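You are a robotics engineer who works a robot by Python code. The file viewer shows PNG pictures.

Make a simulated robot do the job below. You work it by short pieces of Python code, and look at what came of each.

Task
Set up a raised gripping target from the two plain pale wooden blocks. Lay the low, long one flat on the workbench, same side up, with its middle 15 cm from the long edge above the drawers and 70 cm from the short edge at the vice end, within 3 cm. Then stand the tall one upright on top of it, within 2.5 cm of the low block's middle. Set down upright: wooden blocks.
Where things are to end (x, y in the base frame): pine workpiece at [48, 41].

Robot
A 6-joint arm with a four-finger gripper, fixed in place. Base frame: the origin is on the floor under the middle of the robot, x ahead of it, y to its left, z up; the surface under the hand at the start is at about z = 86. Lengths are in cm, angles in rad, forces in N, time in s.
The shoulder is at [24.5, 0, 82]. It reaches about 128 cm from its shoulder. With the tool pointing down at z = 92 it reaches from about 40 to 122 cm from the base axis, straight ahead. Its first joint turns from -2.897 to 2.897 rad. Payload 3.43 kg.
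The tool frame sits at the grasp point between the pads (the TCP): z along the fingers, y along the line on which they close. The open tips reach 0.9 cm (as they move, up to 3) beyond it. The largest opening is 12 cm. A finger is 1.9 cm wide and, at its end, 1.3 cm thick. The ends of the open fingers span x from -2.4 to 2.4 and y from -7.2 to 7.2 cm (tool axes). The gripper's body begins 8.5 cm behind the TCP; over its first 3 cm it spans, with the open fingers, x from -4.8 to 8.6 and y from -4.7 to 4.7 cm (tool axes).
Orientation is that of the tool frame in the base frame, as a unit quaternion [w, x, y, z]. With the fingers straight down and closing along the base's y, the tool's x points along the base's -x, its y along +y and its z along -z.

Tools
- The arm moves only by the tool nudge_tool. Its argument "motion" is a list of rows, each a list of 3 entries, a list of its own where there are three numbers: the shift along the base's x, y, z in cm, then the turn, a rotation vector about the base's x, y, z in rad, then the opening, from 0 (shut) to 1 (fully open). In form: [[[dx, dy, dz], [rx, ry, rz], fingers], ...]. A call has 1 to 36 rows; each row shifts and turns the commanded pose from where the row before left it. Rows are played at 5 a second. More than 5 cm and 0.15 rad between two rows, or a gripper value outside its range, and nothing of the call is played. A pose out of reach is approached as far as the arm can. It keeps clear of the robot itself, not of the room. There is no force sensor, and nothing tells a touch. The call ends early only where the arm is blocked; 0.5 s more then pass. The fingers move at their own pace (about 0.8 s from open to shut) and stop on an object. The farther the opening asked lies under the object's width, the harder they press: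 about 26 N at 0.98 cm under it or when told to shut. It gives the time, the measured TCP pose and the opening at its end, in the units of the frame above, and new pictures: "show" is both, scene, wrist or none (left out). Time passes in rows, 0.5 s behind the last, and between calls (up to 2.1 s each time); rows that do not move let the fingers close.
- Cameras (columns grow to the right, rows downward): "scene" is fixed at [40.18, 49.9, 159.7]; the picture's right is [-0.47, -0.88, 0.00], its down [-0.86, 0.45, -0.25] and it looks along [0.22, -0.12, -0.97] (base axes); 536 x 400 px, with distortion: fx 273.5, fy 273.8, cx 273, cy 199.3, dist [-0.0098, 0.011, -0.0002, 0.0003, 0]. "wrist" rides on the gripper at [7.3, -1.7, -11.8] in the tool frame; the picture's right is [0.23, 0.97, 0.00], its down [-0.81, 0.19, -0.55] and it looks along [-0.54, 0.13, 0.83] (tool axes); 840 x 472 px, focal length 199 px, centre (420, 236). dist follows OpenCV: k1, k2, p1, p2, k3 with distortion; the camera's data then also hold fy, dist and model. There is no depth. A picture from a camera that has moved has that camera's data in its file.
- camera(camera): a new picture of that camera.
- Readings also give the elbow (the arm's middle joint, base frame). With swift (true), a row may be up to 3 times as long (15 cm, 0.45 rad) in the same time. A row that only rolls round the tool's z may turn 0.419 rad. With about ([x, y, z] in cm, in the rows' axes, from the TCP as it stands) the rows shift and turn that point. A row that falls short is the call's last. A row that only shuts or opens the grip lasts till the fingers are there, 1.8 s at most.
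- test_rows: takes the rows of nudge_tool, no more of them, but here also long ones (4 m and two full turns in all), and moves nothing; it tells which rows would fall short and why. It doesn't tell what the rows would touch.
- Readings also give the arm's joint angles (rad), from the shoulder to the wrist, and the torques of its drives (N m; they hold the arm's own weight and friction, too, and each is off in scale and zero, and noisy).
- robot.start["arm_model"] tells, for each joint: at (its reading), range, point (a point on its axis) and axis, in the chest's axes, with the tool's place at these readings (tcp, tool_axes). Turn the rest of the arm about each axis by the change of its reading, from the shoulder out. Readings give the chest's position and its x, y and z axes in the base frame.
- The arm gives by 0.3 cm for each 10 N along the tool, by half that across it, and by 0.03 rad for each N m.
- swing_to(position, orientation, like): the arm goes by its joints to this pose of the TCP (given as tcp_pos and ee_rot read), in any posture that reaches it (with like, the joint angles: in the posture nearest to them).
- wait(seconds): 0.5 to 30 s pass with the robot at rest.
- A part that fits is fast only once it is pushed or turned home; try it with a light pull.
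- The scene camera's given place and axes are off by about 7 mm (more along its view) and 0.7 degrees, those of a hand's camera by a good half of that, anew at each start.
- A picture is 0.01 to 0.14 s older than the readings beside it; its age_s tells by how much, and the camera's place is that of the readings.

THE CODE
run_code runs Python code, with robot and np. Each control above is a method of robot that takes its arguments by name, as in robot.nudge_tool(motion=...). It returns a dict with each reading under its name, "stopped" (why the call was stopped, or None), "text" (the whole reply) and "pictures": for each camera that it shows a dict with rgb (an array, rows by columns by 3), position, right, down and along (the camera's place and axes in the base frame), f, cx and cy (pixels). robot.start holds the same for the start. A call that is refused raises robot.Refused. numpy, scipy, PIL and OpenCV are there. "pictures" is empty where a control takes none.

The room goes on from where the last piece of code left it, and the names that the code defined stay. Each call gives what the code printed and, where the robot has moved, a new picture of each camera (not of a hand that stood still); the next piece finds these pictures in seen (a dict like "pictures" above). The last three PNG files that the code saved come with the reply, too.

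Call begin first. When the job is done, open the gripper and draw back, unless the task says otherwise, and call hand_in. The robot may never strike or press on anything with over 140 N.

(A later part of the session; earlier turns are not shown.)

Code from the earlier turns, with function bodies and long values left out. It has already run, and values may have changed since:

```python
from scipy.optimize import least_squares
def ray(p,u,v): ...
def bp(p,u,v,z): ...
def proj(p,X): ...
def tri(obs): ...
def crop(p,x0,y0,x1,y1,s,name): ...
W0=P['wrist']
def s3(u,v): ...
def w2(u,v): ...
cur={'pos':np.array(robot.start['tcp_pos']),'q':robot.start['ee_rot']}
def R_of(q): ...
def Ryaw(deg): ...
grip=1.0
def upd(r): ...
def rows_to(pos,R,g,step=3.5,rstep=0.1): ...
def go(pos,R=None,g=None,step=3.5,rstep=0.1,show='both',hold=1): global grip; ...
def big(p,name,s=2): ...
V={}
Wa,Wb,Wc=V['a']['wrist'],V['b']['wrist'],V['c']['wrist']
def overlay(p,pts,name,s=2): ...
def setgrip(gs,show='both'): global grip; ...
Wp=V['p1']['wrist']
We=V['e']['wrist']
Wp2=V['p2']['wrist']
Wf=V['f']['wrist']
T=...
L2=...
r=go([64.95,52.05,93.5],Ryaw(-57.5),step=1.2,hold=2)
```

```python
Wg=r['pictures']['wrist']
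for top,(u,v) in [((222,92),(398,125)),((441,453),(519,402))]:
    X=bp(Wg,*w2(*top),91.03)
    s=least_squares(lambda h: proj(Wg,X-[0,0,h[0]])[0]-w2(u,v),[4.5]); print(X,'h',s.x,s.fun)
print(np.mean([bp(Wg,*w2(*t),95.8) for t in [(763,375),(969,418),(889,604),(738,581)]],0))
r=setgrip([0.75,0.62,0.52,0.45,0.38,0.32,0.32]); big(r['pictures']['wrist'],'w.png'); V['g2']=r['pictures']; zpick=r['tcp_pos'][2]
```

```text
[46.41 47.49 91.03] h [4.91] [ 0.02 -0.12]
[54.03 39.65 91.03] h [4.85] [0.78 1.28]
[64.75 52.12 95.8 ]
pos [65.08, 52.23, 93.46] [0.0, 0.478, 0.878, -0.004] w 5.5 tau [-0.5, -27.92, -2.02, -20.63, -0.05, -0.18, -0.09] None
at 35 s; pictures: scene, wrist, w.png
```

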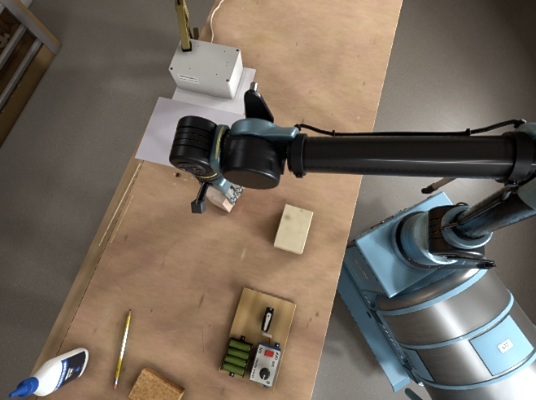

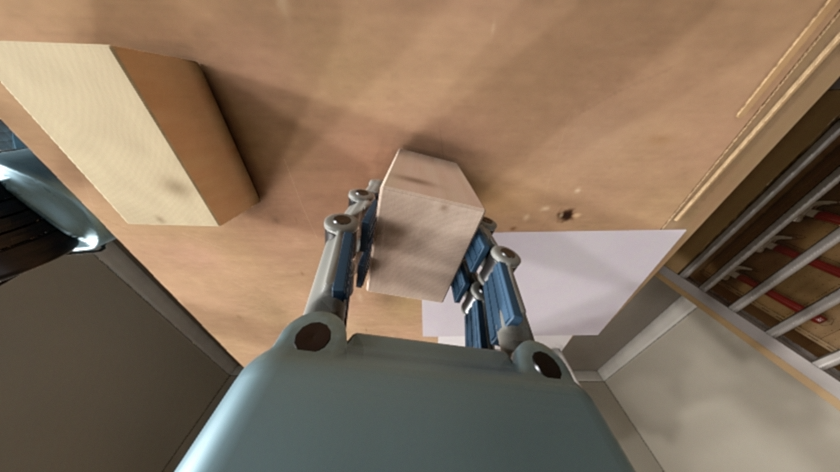

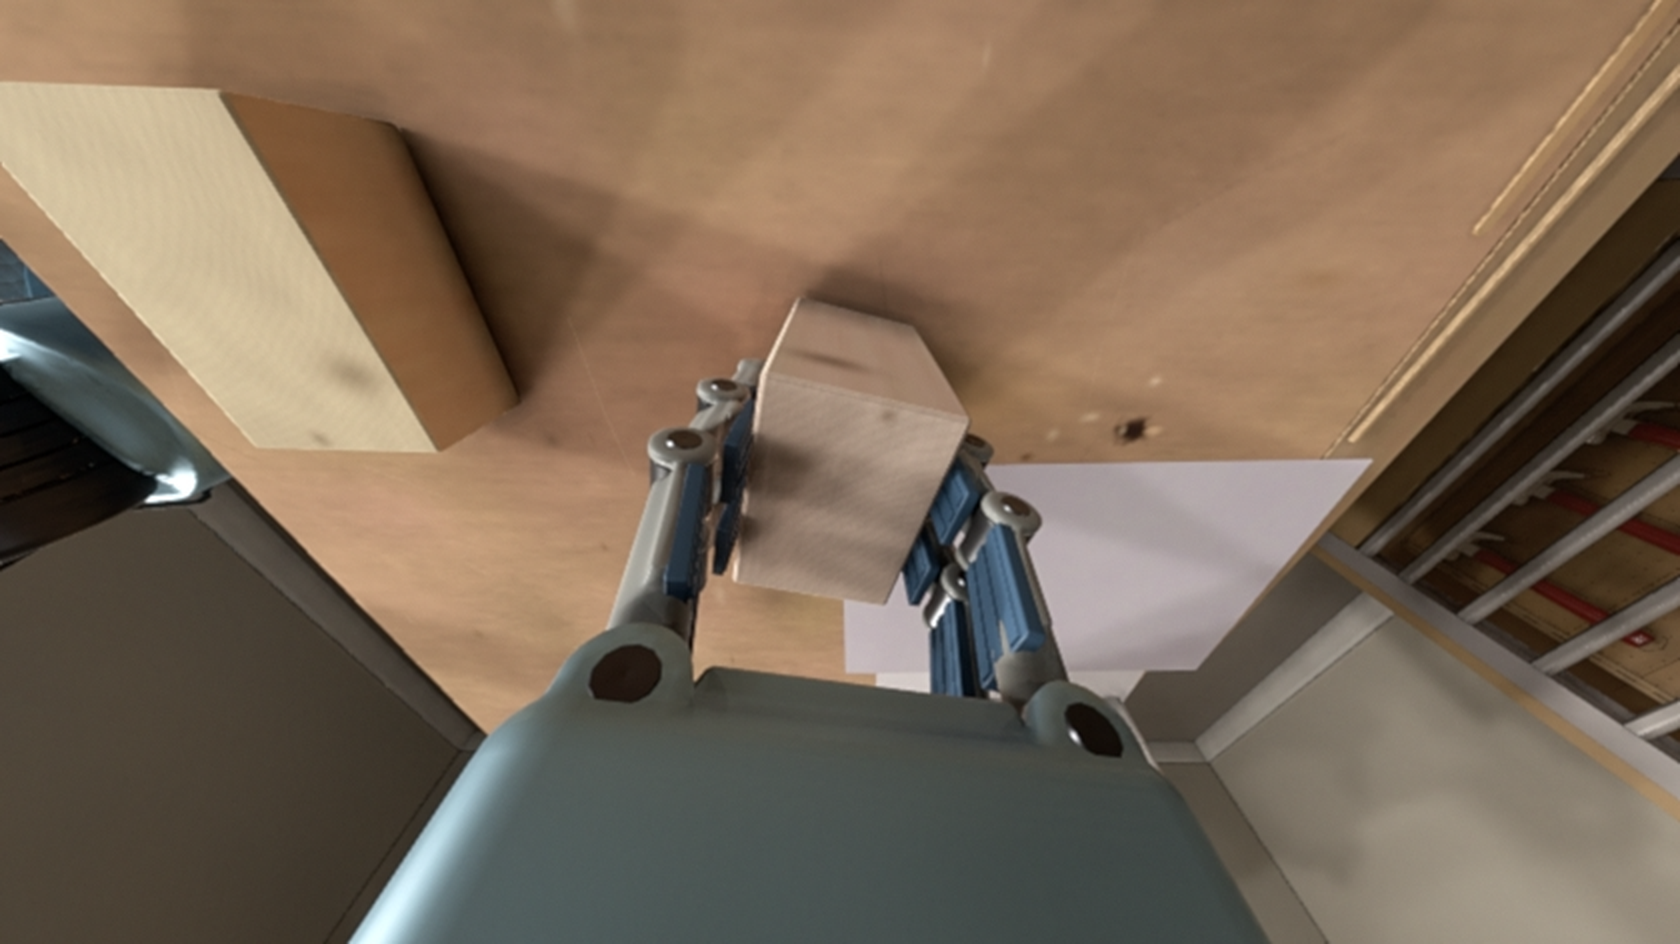

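```python
r=go([65.08,52.23,103.5],Ryaw(-57.2),step=1.5,show='wrist'); big(r['pictures']['wrist'],'w1.png')
assert 5.0<r['width']<5.8
r=go([48.05,41.0,103.5],Ryaw(-45),step=2,show='none')
r=go([48.05,41.0,100.4],Ryaw(-45),step=1,hold=2); big(r['pictures']['wrist'],'w.png'); V['h']=r['pictures']
```

```text
pos [65.0, 52.26, 103.55] eul [  0.     0.   -56.97] w 5.5 q [-0.932, 0.222, 0.0, 1.614, -0.01, 1.564, 1.927] tau [-0.93, -28.0, -2.58, -21.8, -0.13, -0.07, -0.06]
pos [47.93, 40.87, 103.41] eul [  0.17   0.19 -45.28] w 5.5 q [-1.08, -0.157, 0.0, 1.634, -0.009, 1.56, 1.871] tau [-0.23, -12.97, -2.73, -21.79, -0.06, -0.08, -0.12]
pos [48.06, 41.06, 100.5] eul [  0.19  -0.17 -44.67] w 5.5 q [-1.082, -0.145, 0.0, 1.705, -0.016, 1.562, 1.864] tau [-0.76, -13.49, -2.39, -21.92, -0.16, -0.14, 0.0]
at 41 s; pictures: scene, wrist, w1.png, w.png
```

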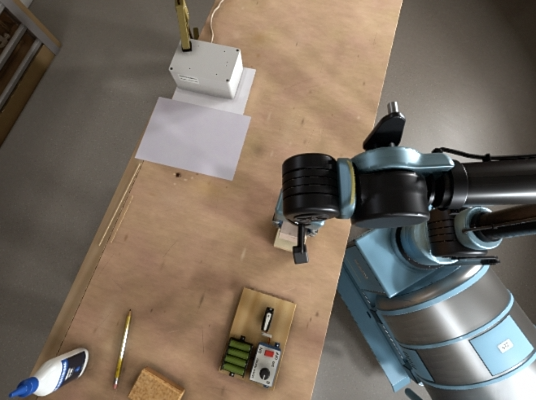

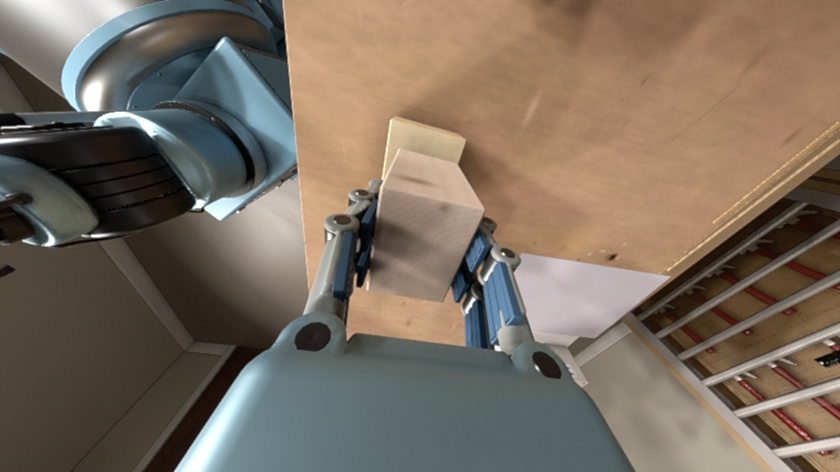

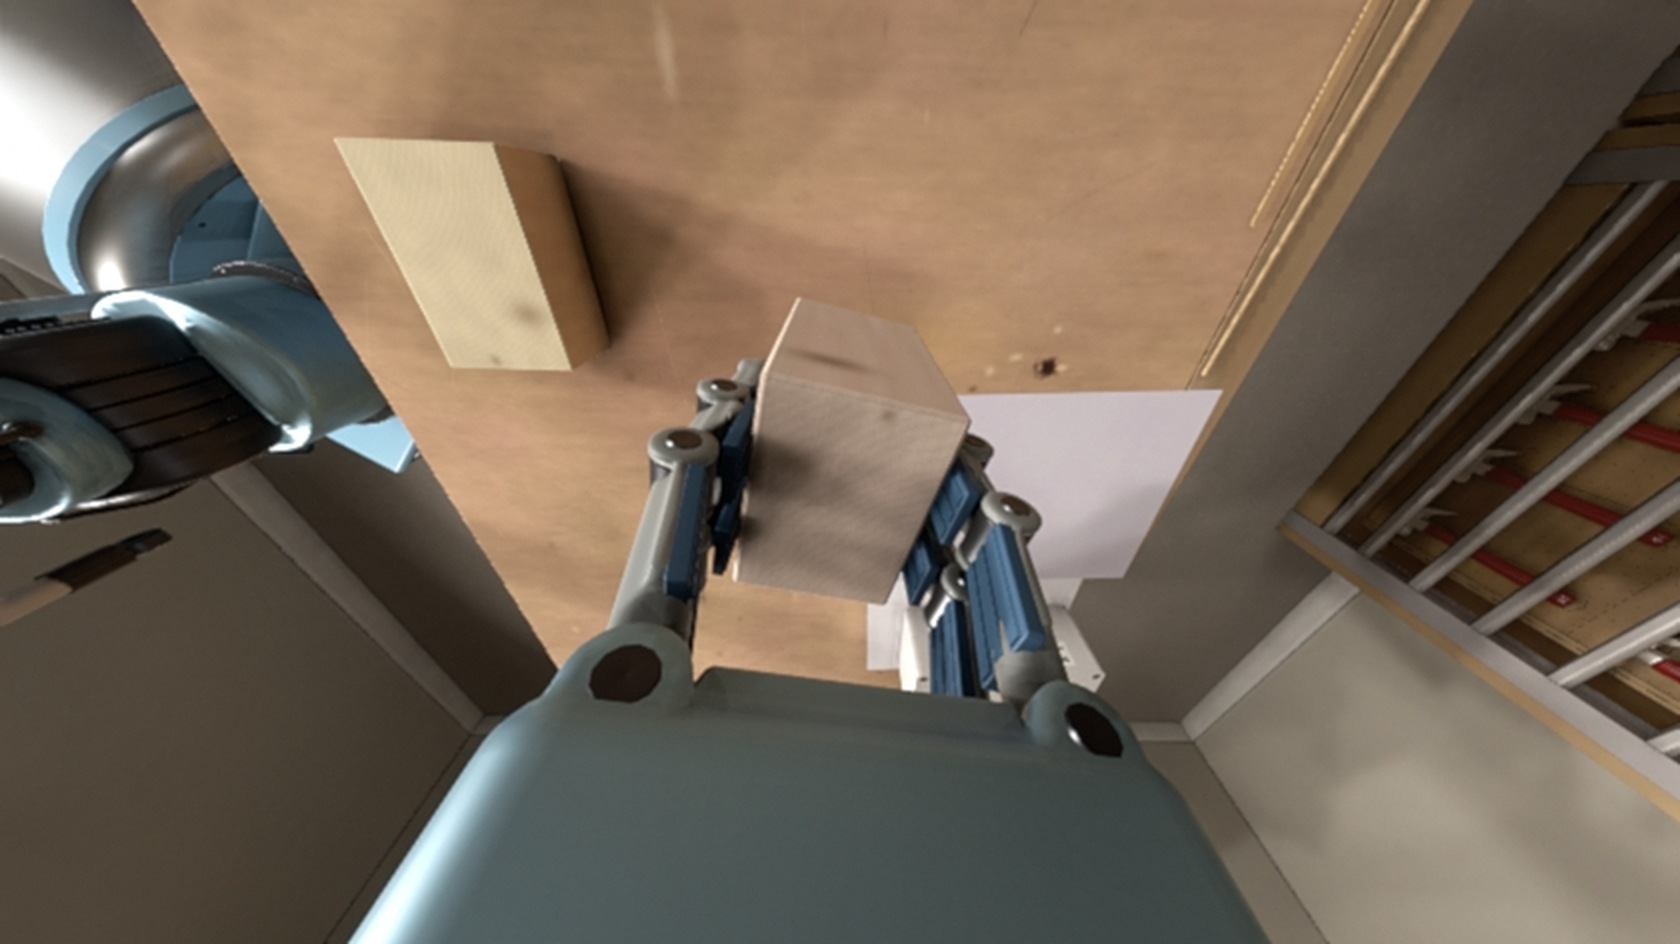

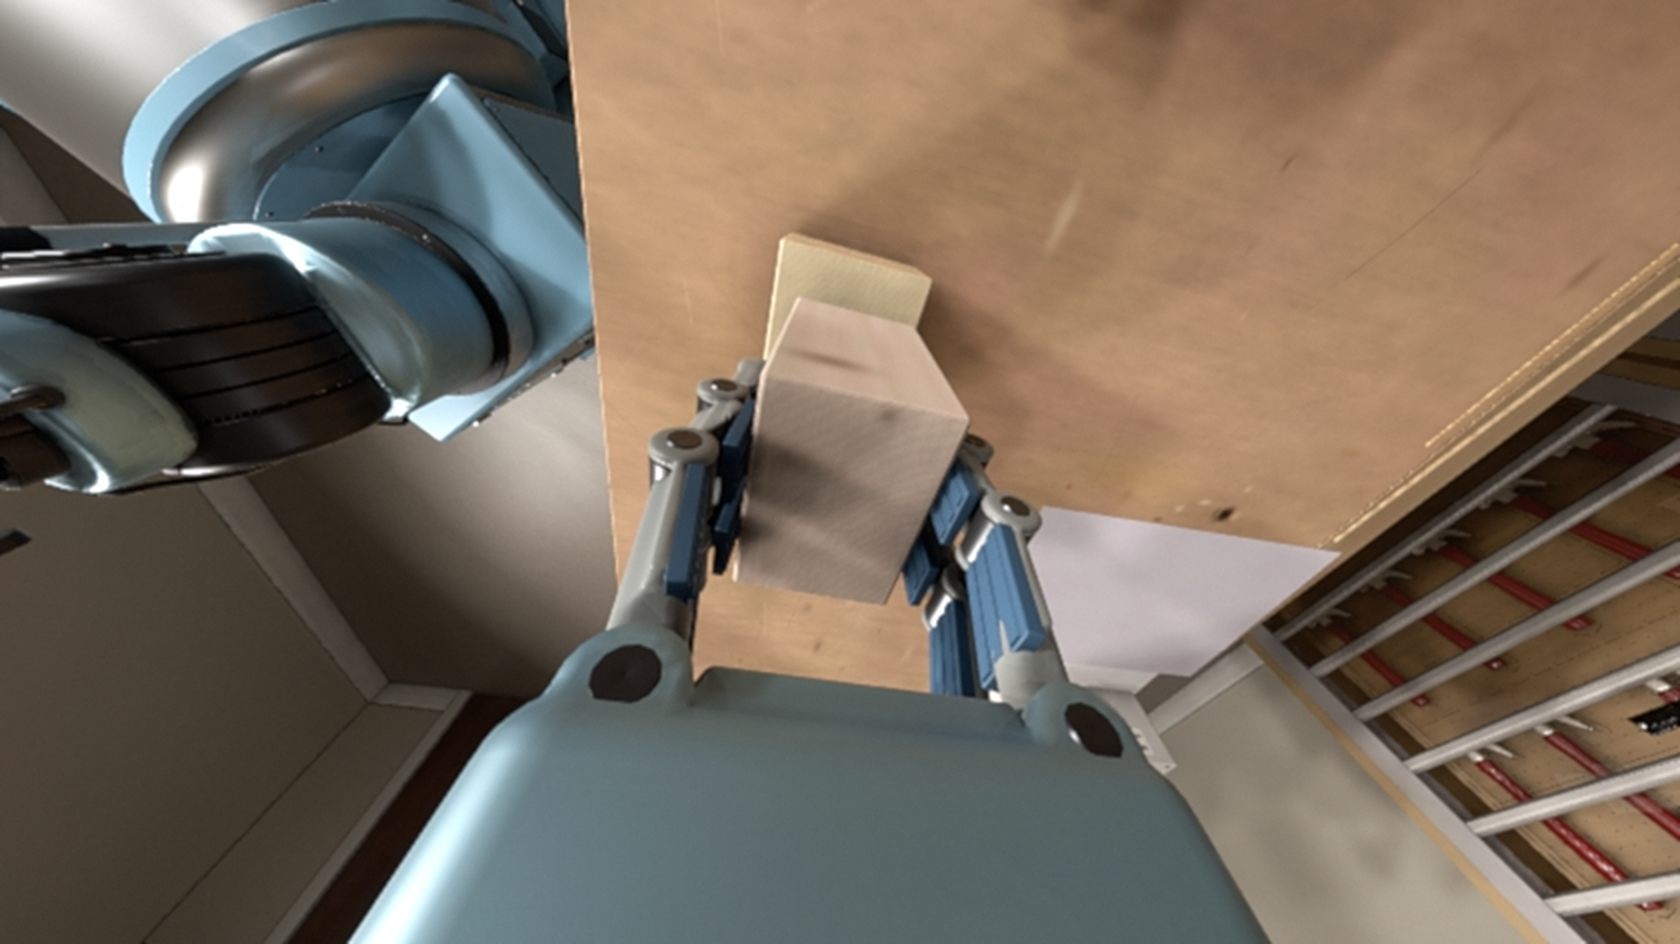

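```python
r=go([48.05,40.98,99.1],Ryaw(-45),step=0.5,hold=1,show='none')
def dz(d):
    r=robot.nudge_tool(motion=[[[0,0,d],[0,0,0],grip],[[0,0,0],[0,0,0],grip]],show='wrist'); upd(r); print(r['tcp_pos'],r['ee_rot'],r['joint torques'],r['stopped']); return r
for i in range(5):
    r=dz(-0.2)
    if r['joint torques'][3]>-19.3 or r['tcp_pos'][2]<98.3: break
big(r['pictures']['wrist'],'w.png')
```

```text
pos [48.2, 41.07, 99.08] eul [ -0.27  -0.24 -45.28] w 5.5 q [-1.08, -0.136, 0.0, 1.738, -0.014, 1.571, 1.871] tau [-0.42, -13.48, -2.57, -22.08, -0.11, -0.01, -0.06]
[48.25, 40.95, 98.93] [0.001, 0.385, 0.923, -0.003] [-0.62, -13.07, -2.41, -22.16, -0.11, 0.03, -0.11] None
[48.14, 41.05, 98.71] [0.001, 0.385, 0.923, -0.003] [-0.28, -14.02, -2.72, -21.77, -0.04, -0.13, -0.14] None
[48.25, 41.05, 98.42] [0.001, 0.385, 0.923, -0.003] [0.0, -13.68, -2.67, -21.87, -0.13, -0.15, -0.12] None
[48.25, 41.12, 98.41] [0.0, 0.386, 0.923, -0.004] [-1.01, -13.95, -2.2, -20.38, -0.14, -0.09, -0.03] None
[48.24, 41.11, 98.4] [0.0, 0.385, 0.923, -0.003] [-0.16, -15.18, -2.44, -17.23, -0.24, 0.31, -0.14] None
at 44 s; pictures: scene, wrist, w.png
```

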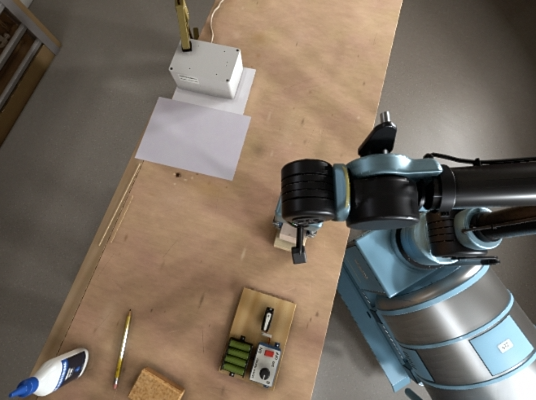

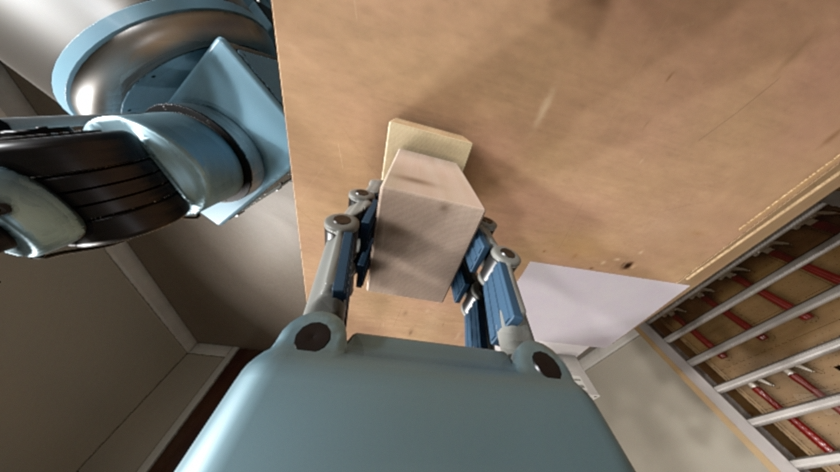

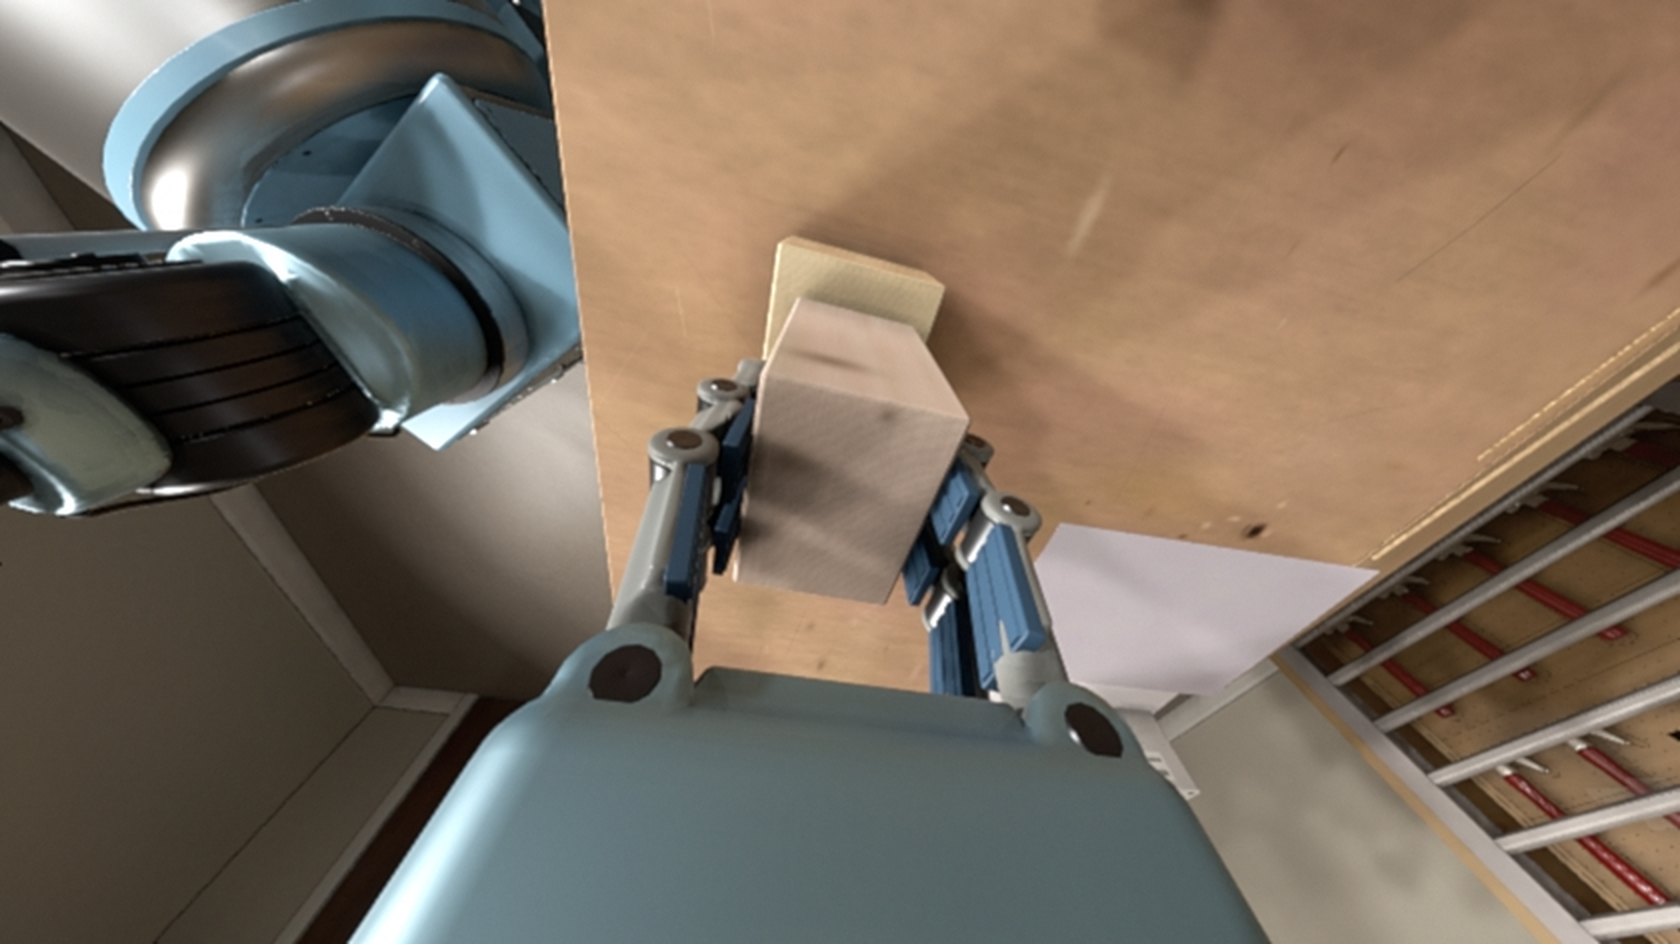

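```python
r=dz(0.2)
r=setgrip([0.44,0.5,0.58,0.7,0.85,1.0],show='wrist'); big(r['pictures']['wrist'],'w1.png')
p=cur['pos'].copy()
r=go([p[0],p[1],111],None,step=1.5,hold=2); V['i']=r['pictures']; big(r['pictures']['wrist'],'w.png')
```

```text
[48.24, 41.09, 98.41] [0.0, 0.385, 0.923, -0.003] [-0.45, -15.25, -2.27, -19.82, -0.21, 0.33, -0.12] None
pos [48.05, 40.96, 98.25] [-0.002, 0.385, 0.923, -0.004] w 11.99 tau [-0.33, -13.92, -2.26, -20.49, -0.14, 0.0, -0.05] None
pos [48.12, 41.0, 111.03] eul [ -0.51   0.04 -45.28] w 11.99 q [-1.08, -0.147, 0.0, 1.463, -0.009, 1.573, 1.871] tau [0.2, -13.37, -2.35, -21.26, -0.07, 0.01, -0.06]
at 50 s; pictures: scene, wrist, w1.png, w.png
```

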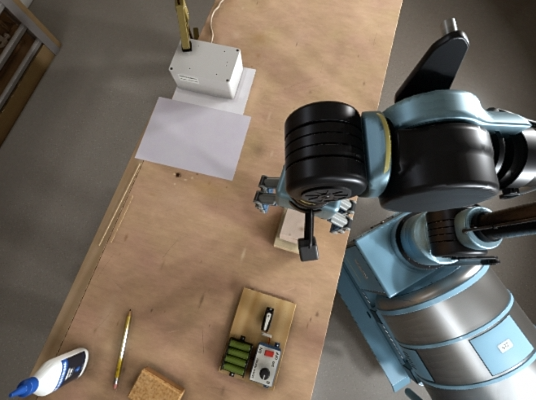

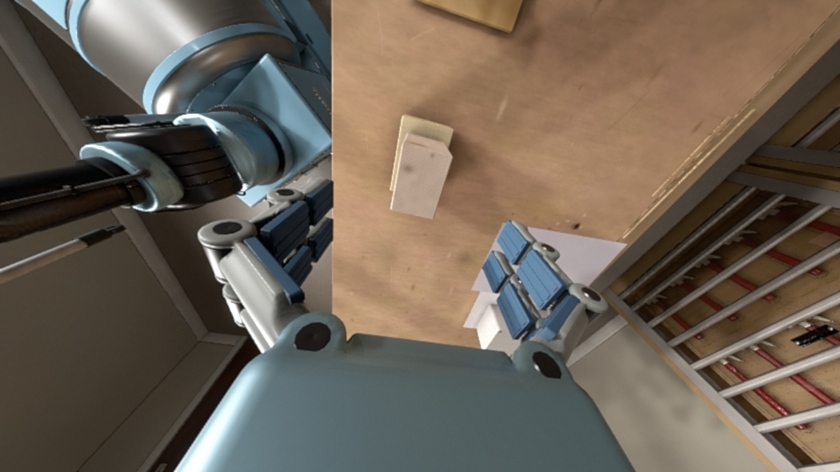

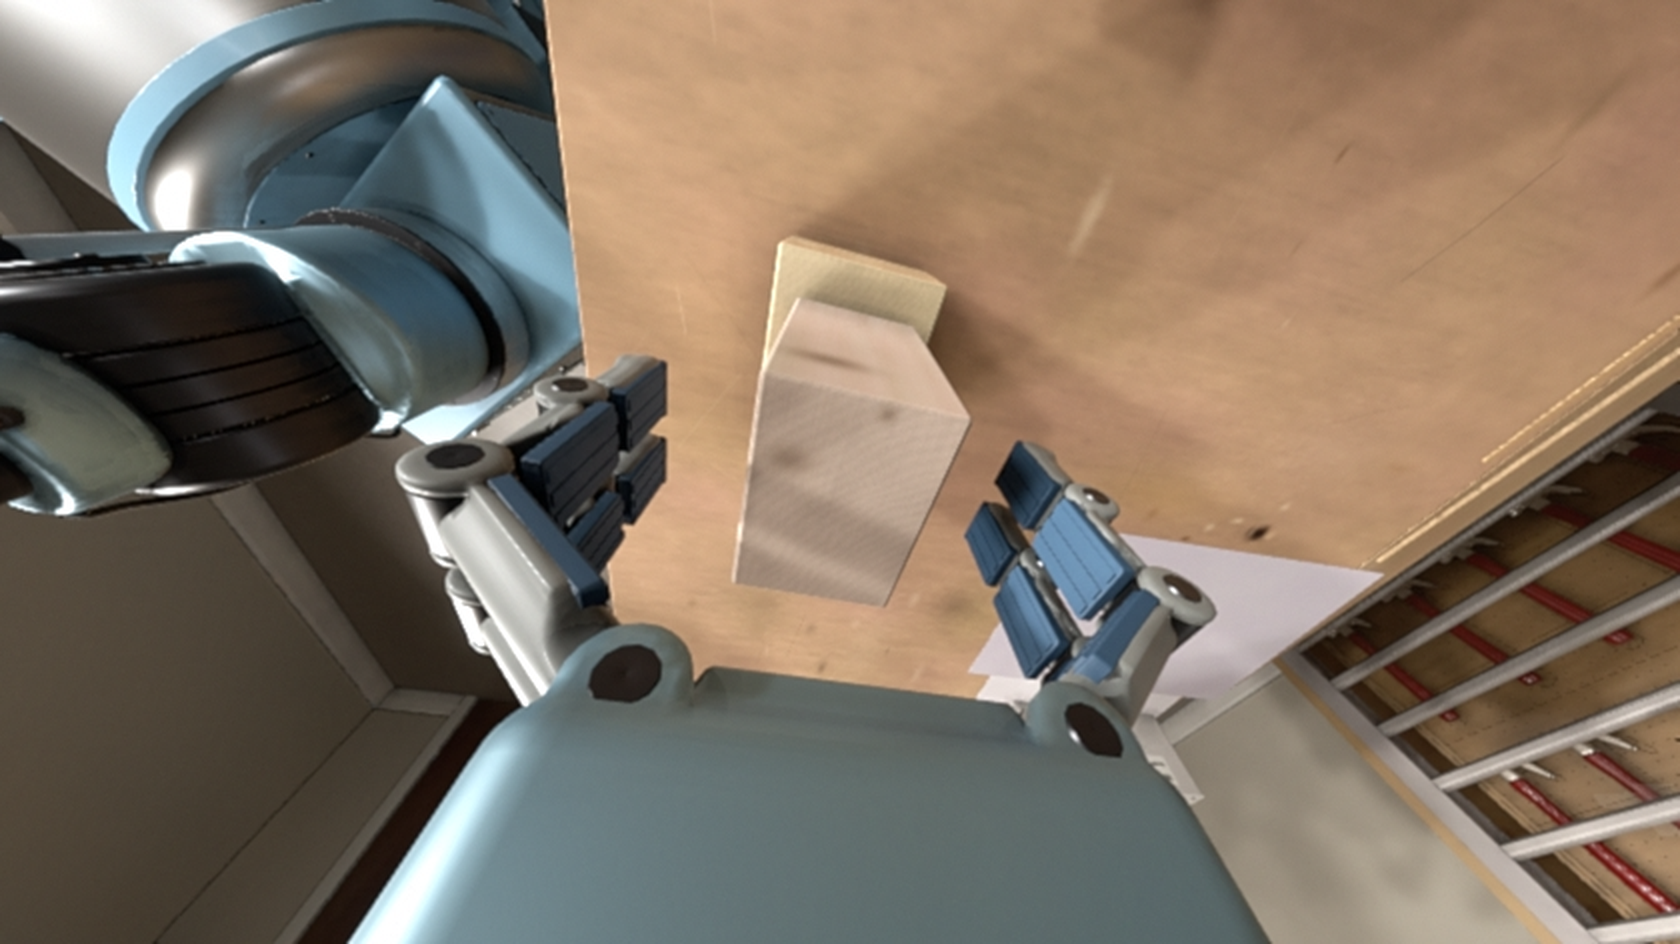

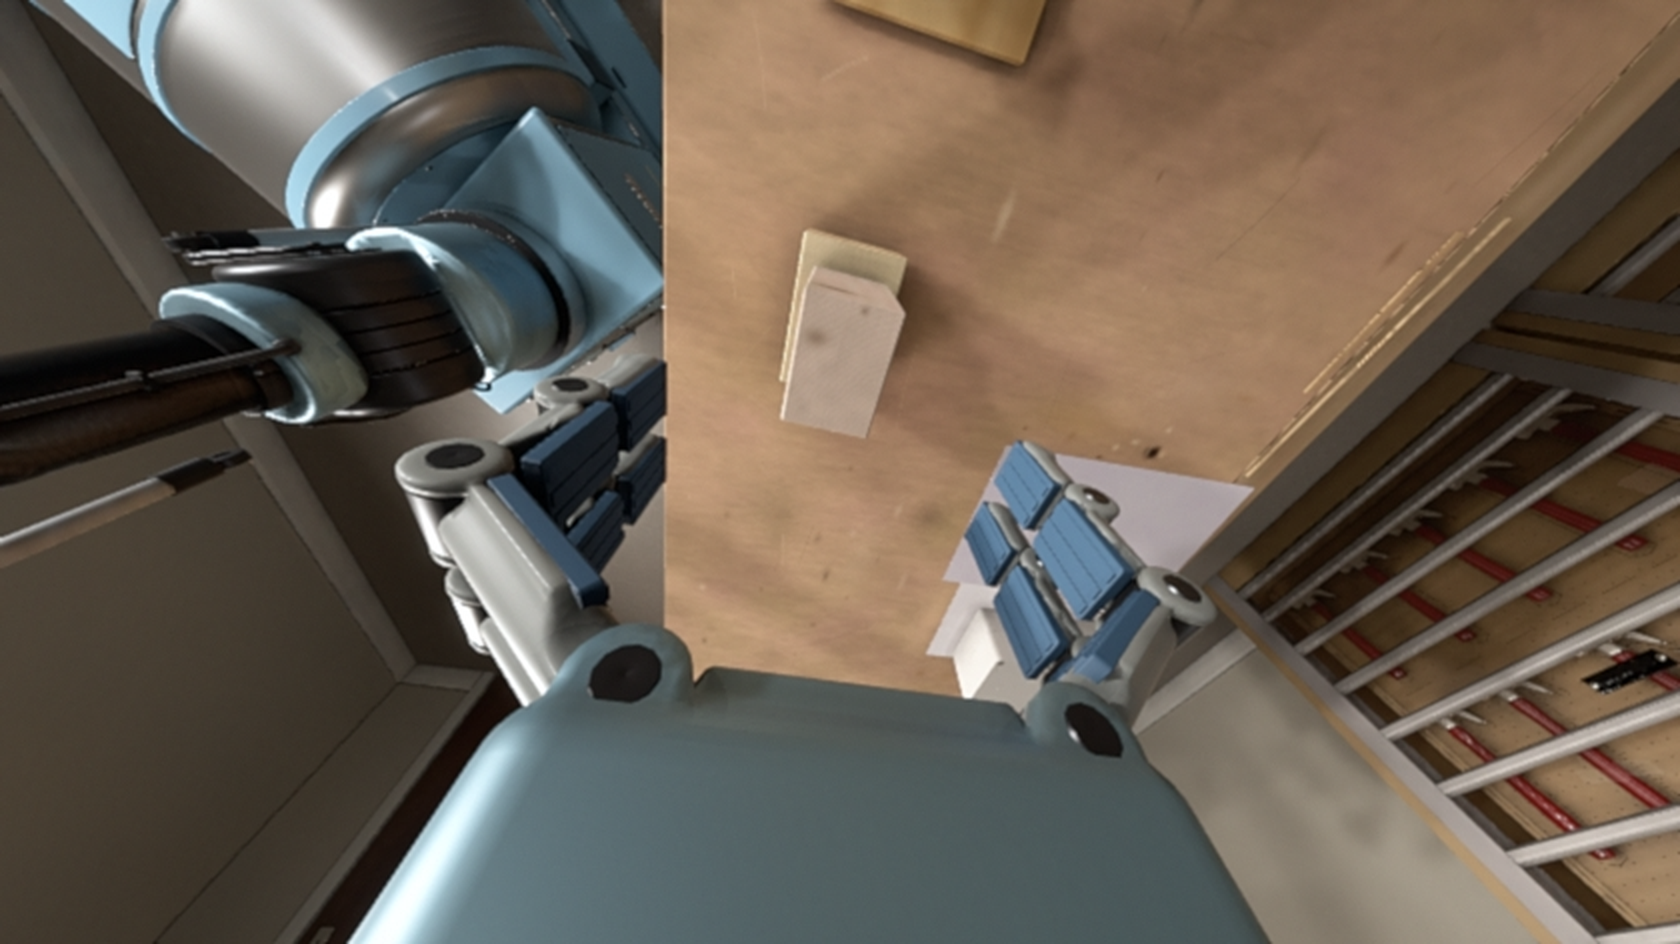

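```python
Wi=V['i']['wrist']
print('tall top centre',np.mean([bp(Wi,*w2(*t),100.7) for t in [(808,286),(905,314),(865,437),(781,418)]],0))
r=go([48,41,114],None,step=2,show='none')
print(robot.test_rows(motion=rows_to([40,27,115],Ryaw(80),1))['text'])
r=go([40,27,115],Ryaw(80),step=2.5,hold=2); V['j']=r['pictures']; big(r['pictures']['wrist'],'w.png'); big(r['pictures']['scene'],'s.png',3)
```

```text
tall top centre [ 47.92  40.8  100.7 ]
pos [48.14, 41.04, 114.06] eul [ -0.51   0.04 -45.28] w 11.99 q [-1.082, -0.14, 0.0, 1.396, -0.009, 1.573, 1.873] tau [-0.13, -13.38, -2.5, -21.12, -0.04, -0.08, -0.13]
every row is in reach
pos [39.86, 26.93, 114.74] eul [ 0.57 -0.03 79.86] w 11.99 q [-1.098, -0.457, 0.0, 1.272, -0.003, 1.566, -0.297] tau [0.24, -0.59, -2.55, -20.96, -0.1, 0.01, -0.09]
at 56 s; pictures: scene, wrist, w.png, s.png
```

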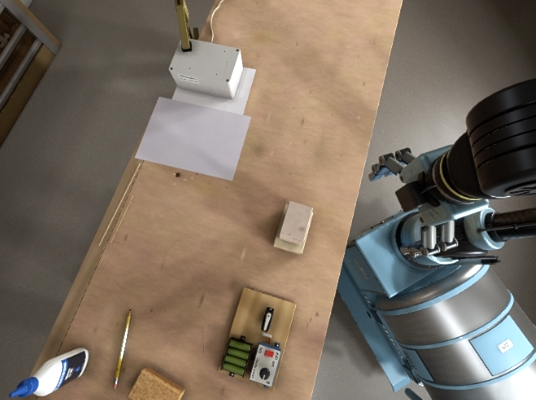

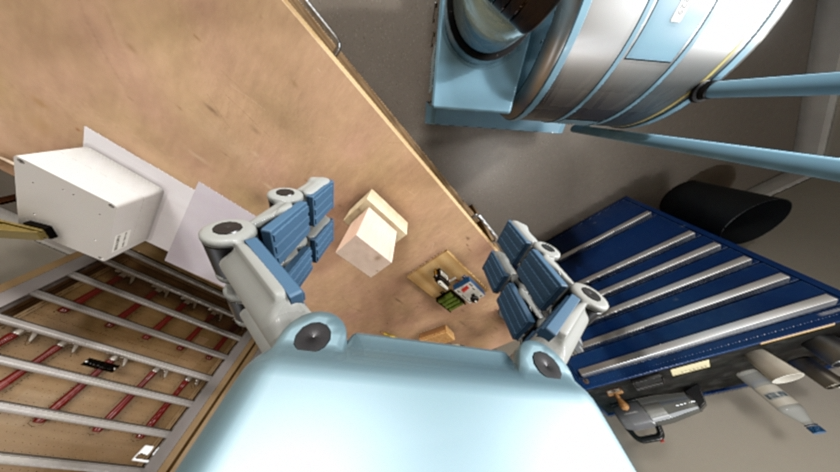

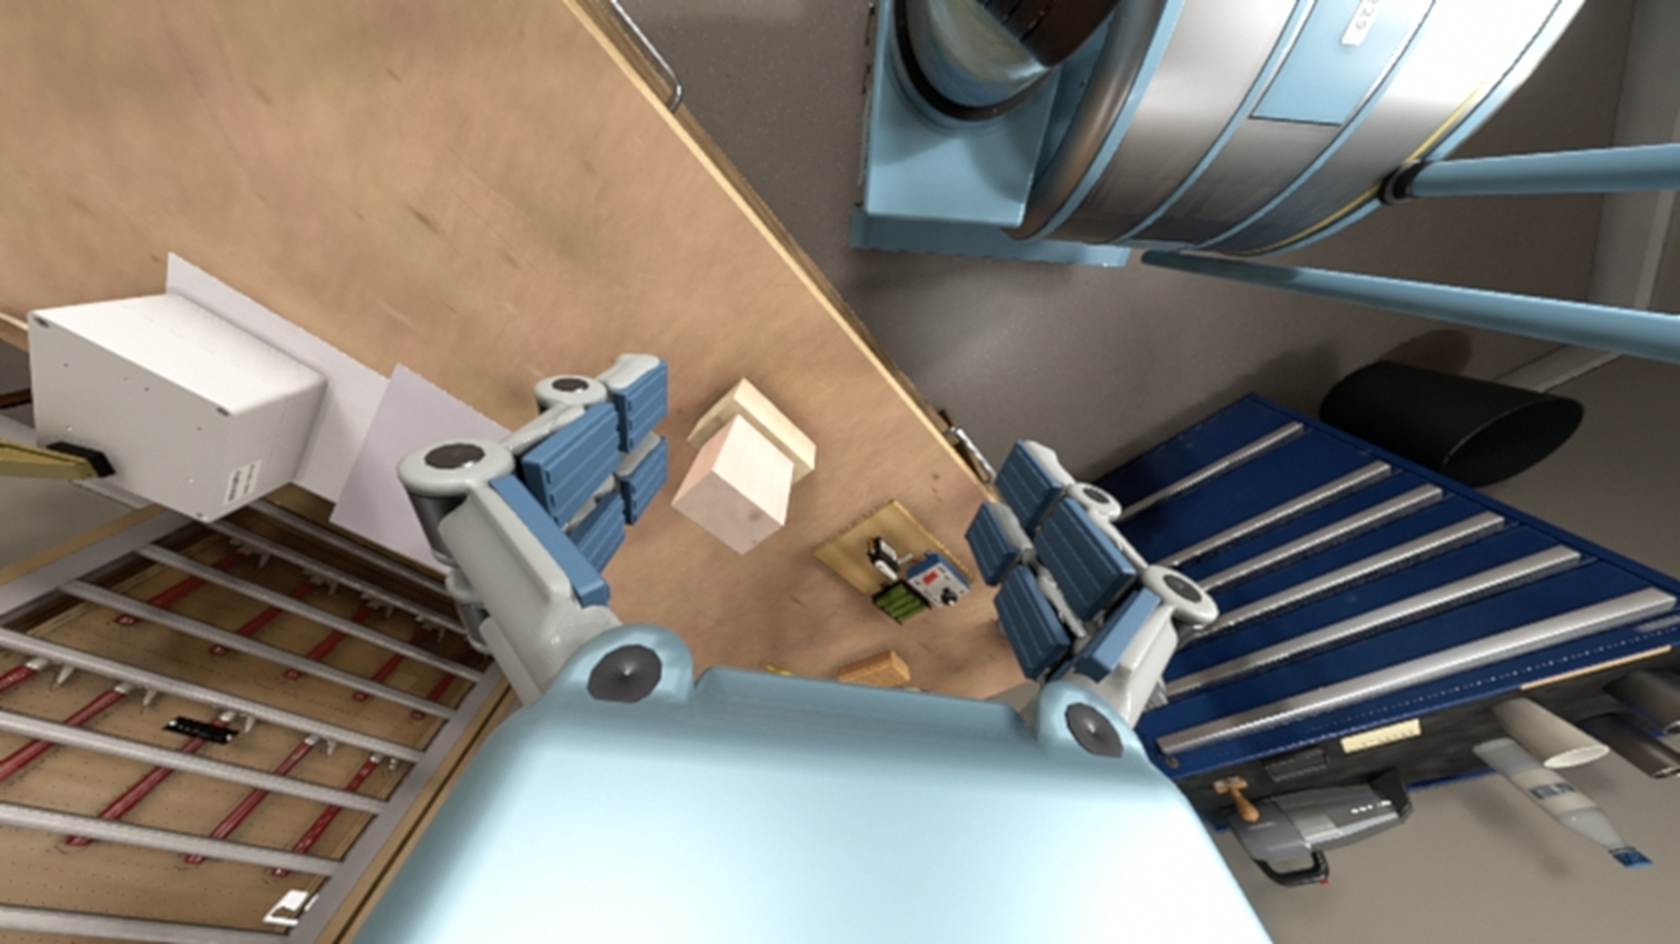

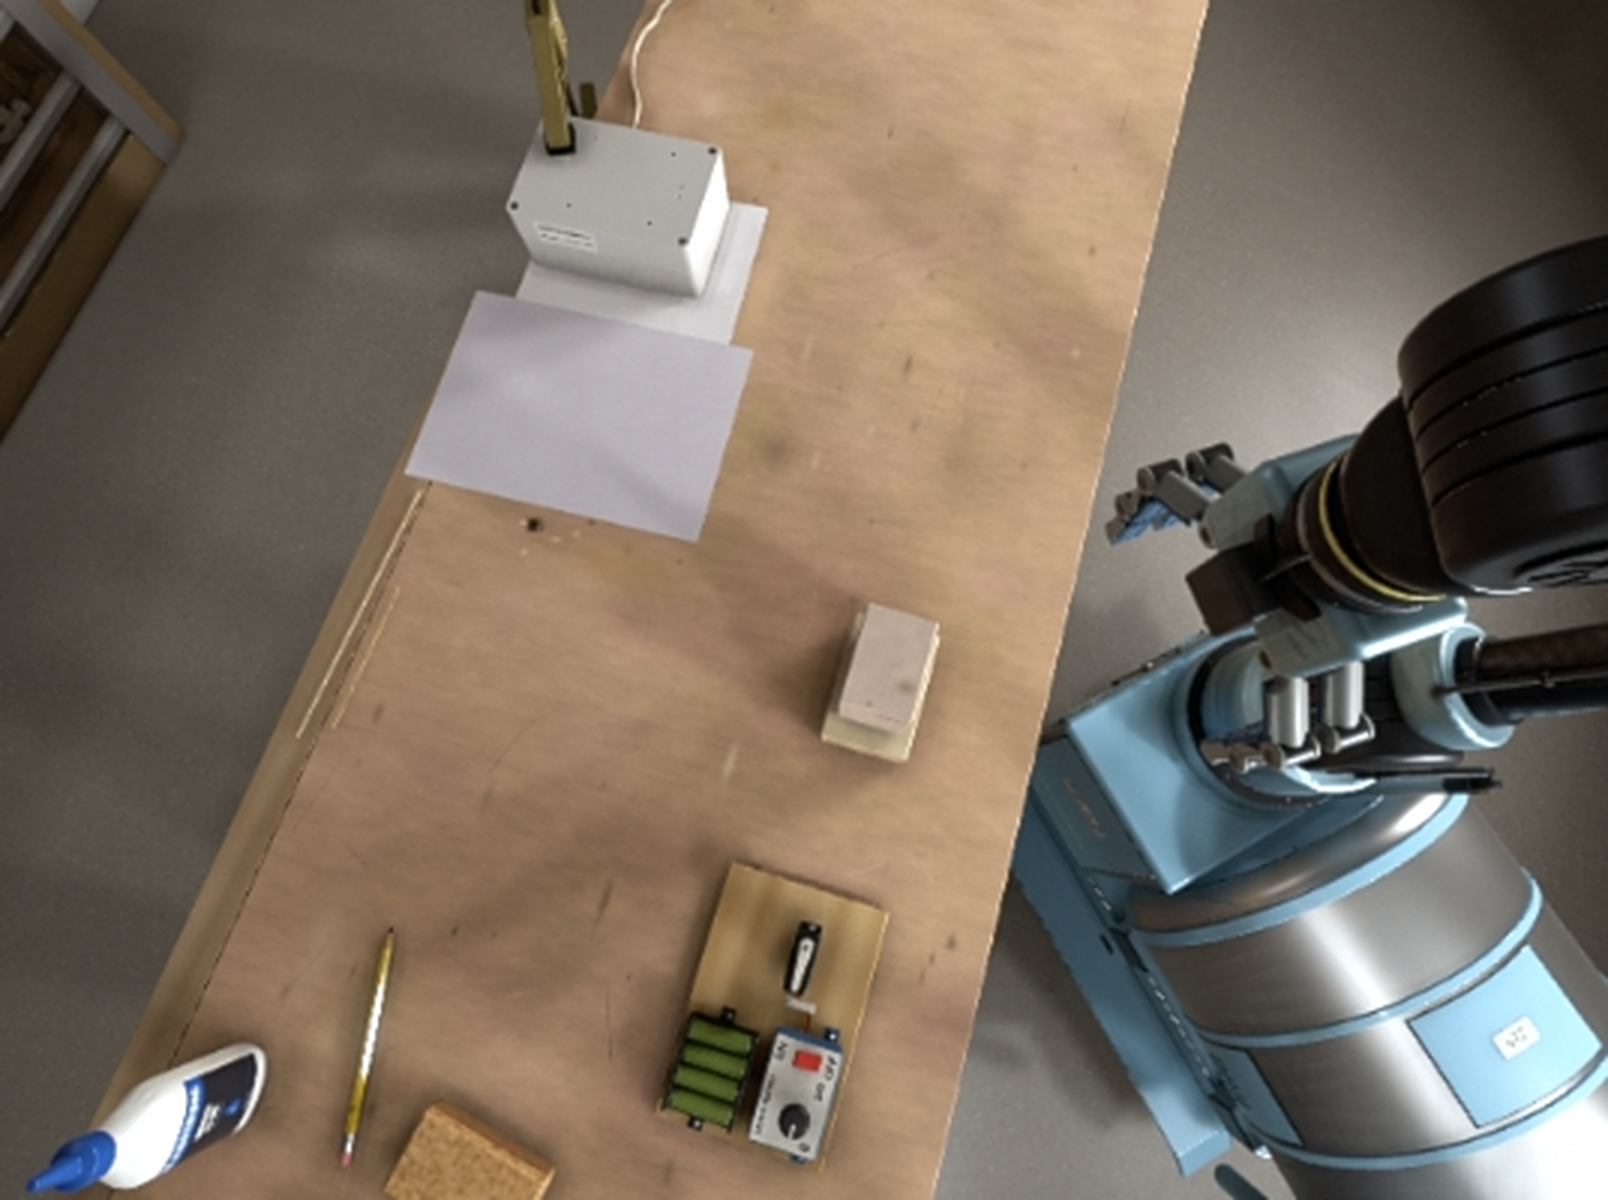

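```python
r=go([38,29,115],Ryaw(30),step=2.5,hold=2); V['k']=r['pictures']; Wk=V['k']['wrist']
a=np.array([-1,1,0])/2**.5; b=np.array([1,1,0])/2**.5; c=np.array([47.85,40.97,86.1])
overlay(Wk,[c+70*a+t*b for t in range(-15,41,5)]+[c-15*b+t*a for t in range(-20,71,10)],'w.png')
```

```text
pos [38.02, 29.01, 115.15] eul [-0.11  0.03 30.13] w 11.99 q [-1.189, -0.435, 0.0, 1.278, -0.016, 1.567, 0.663] tau [0.43, -1.89, -2.4, -20.65, -0.1, -0.03, -0.09]
at 59 s; pictures: scene, wrist, w.png
```

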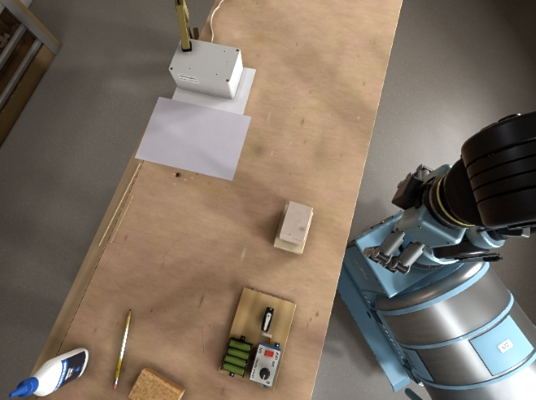

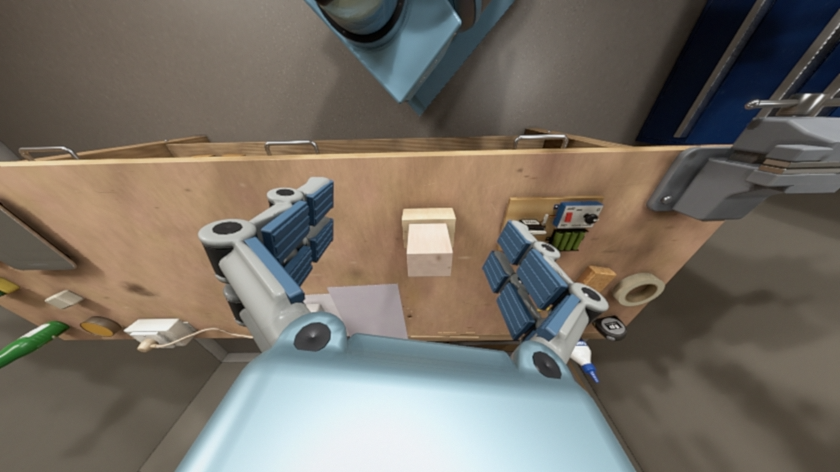

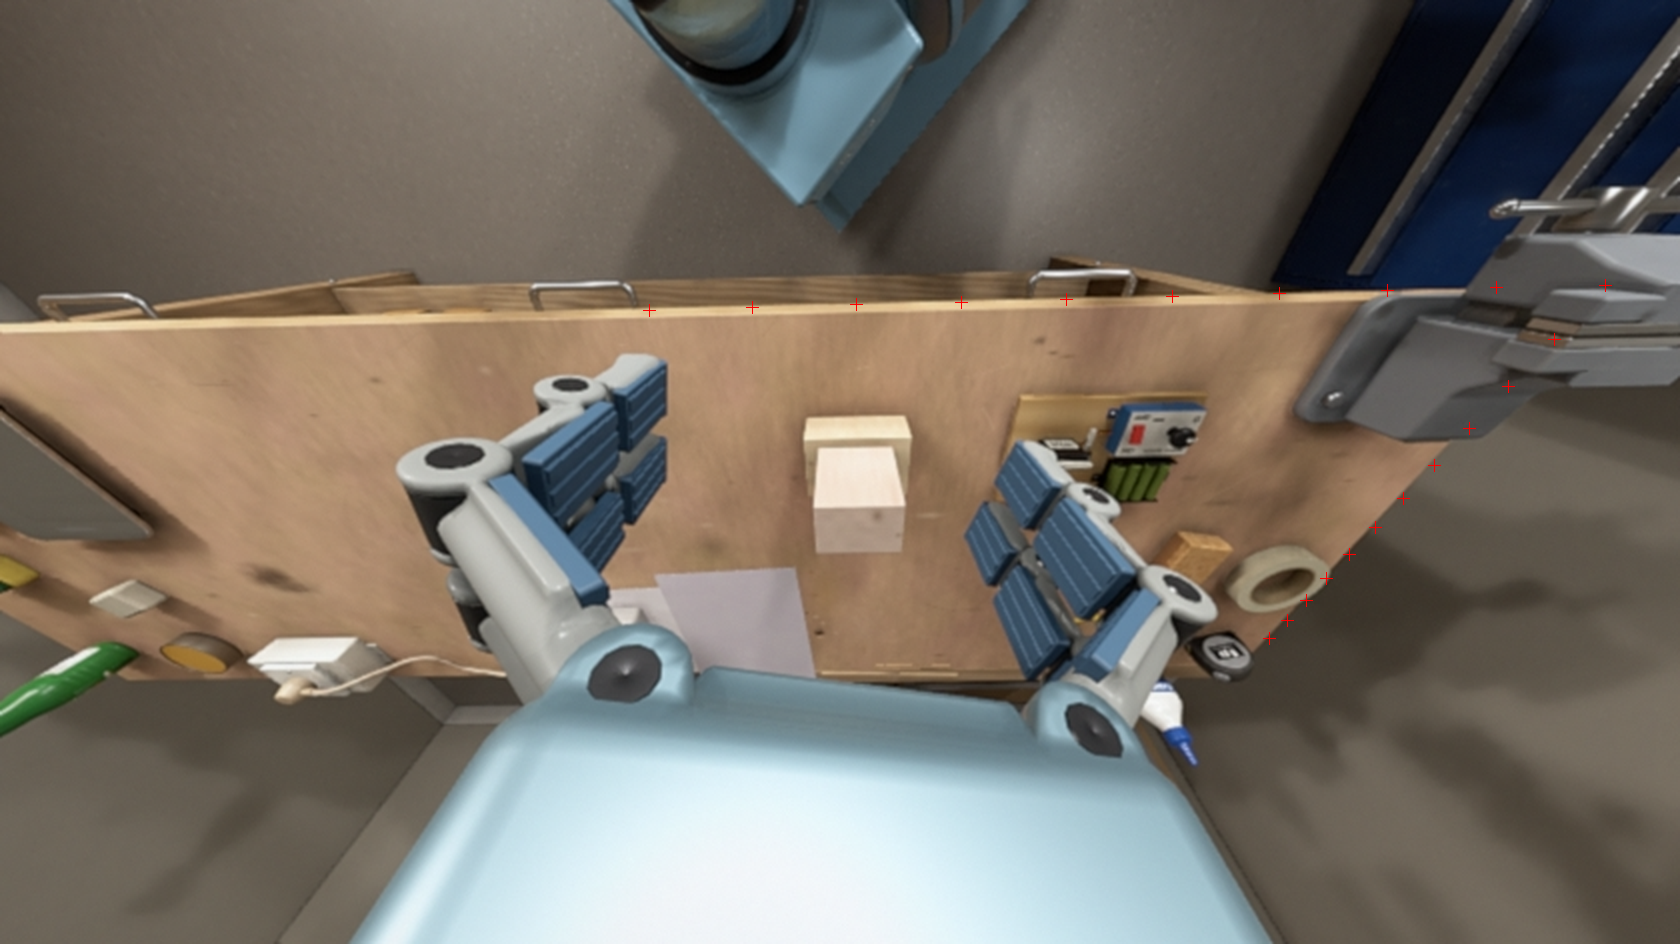

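Request:
hand_in()

```text
Handed in.
```

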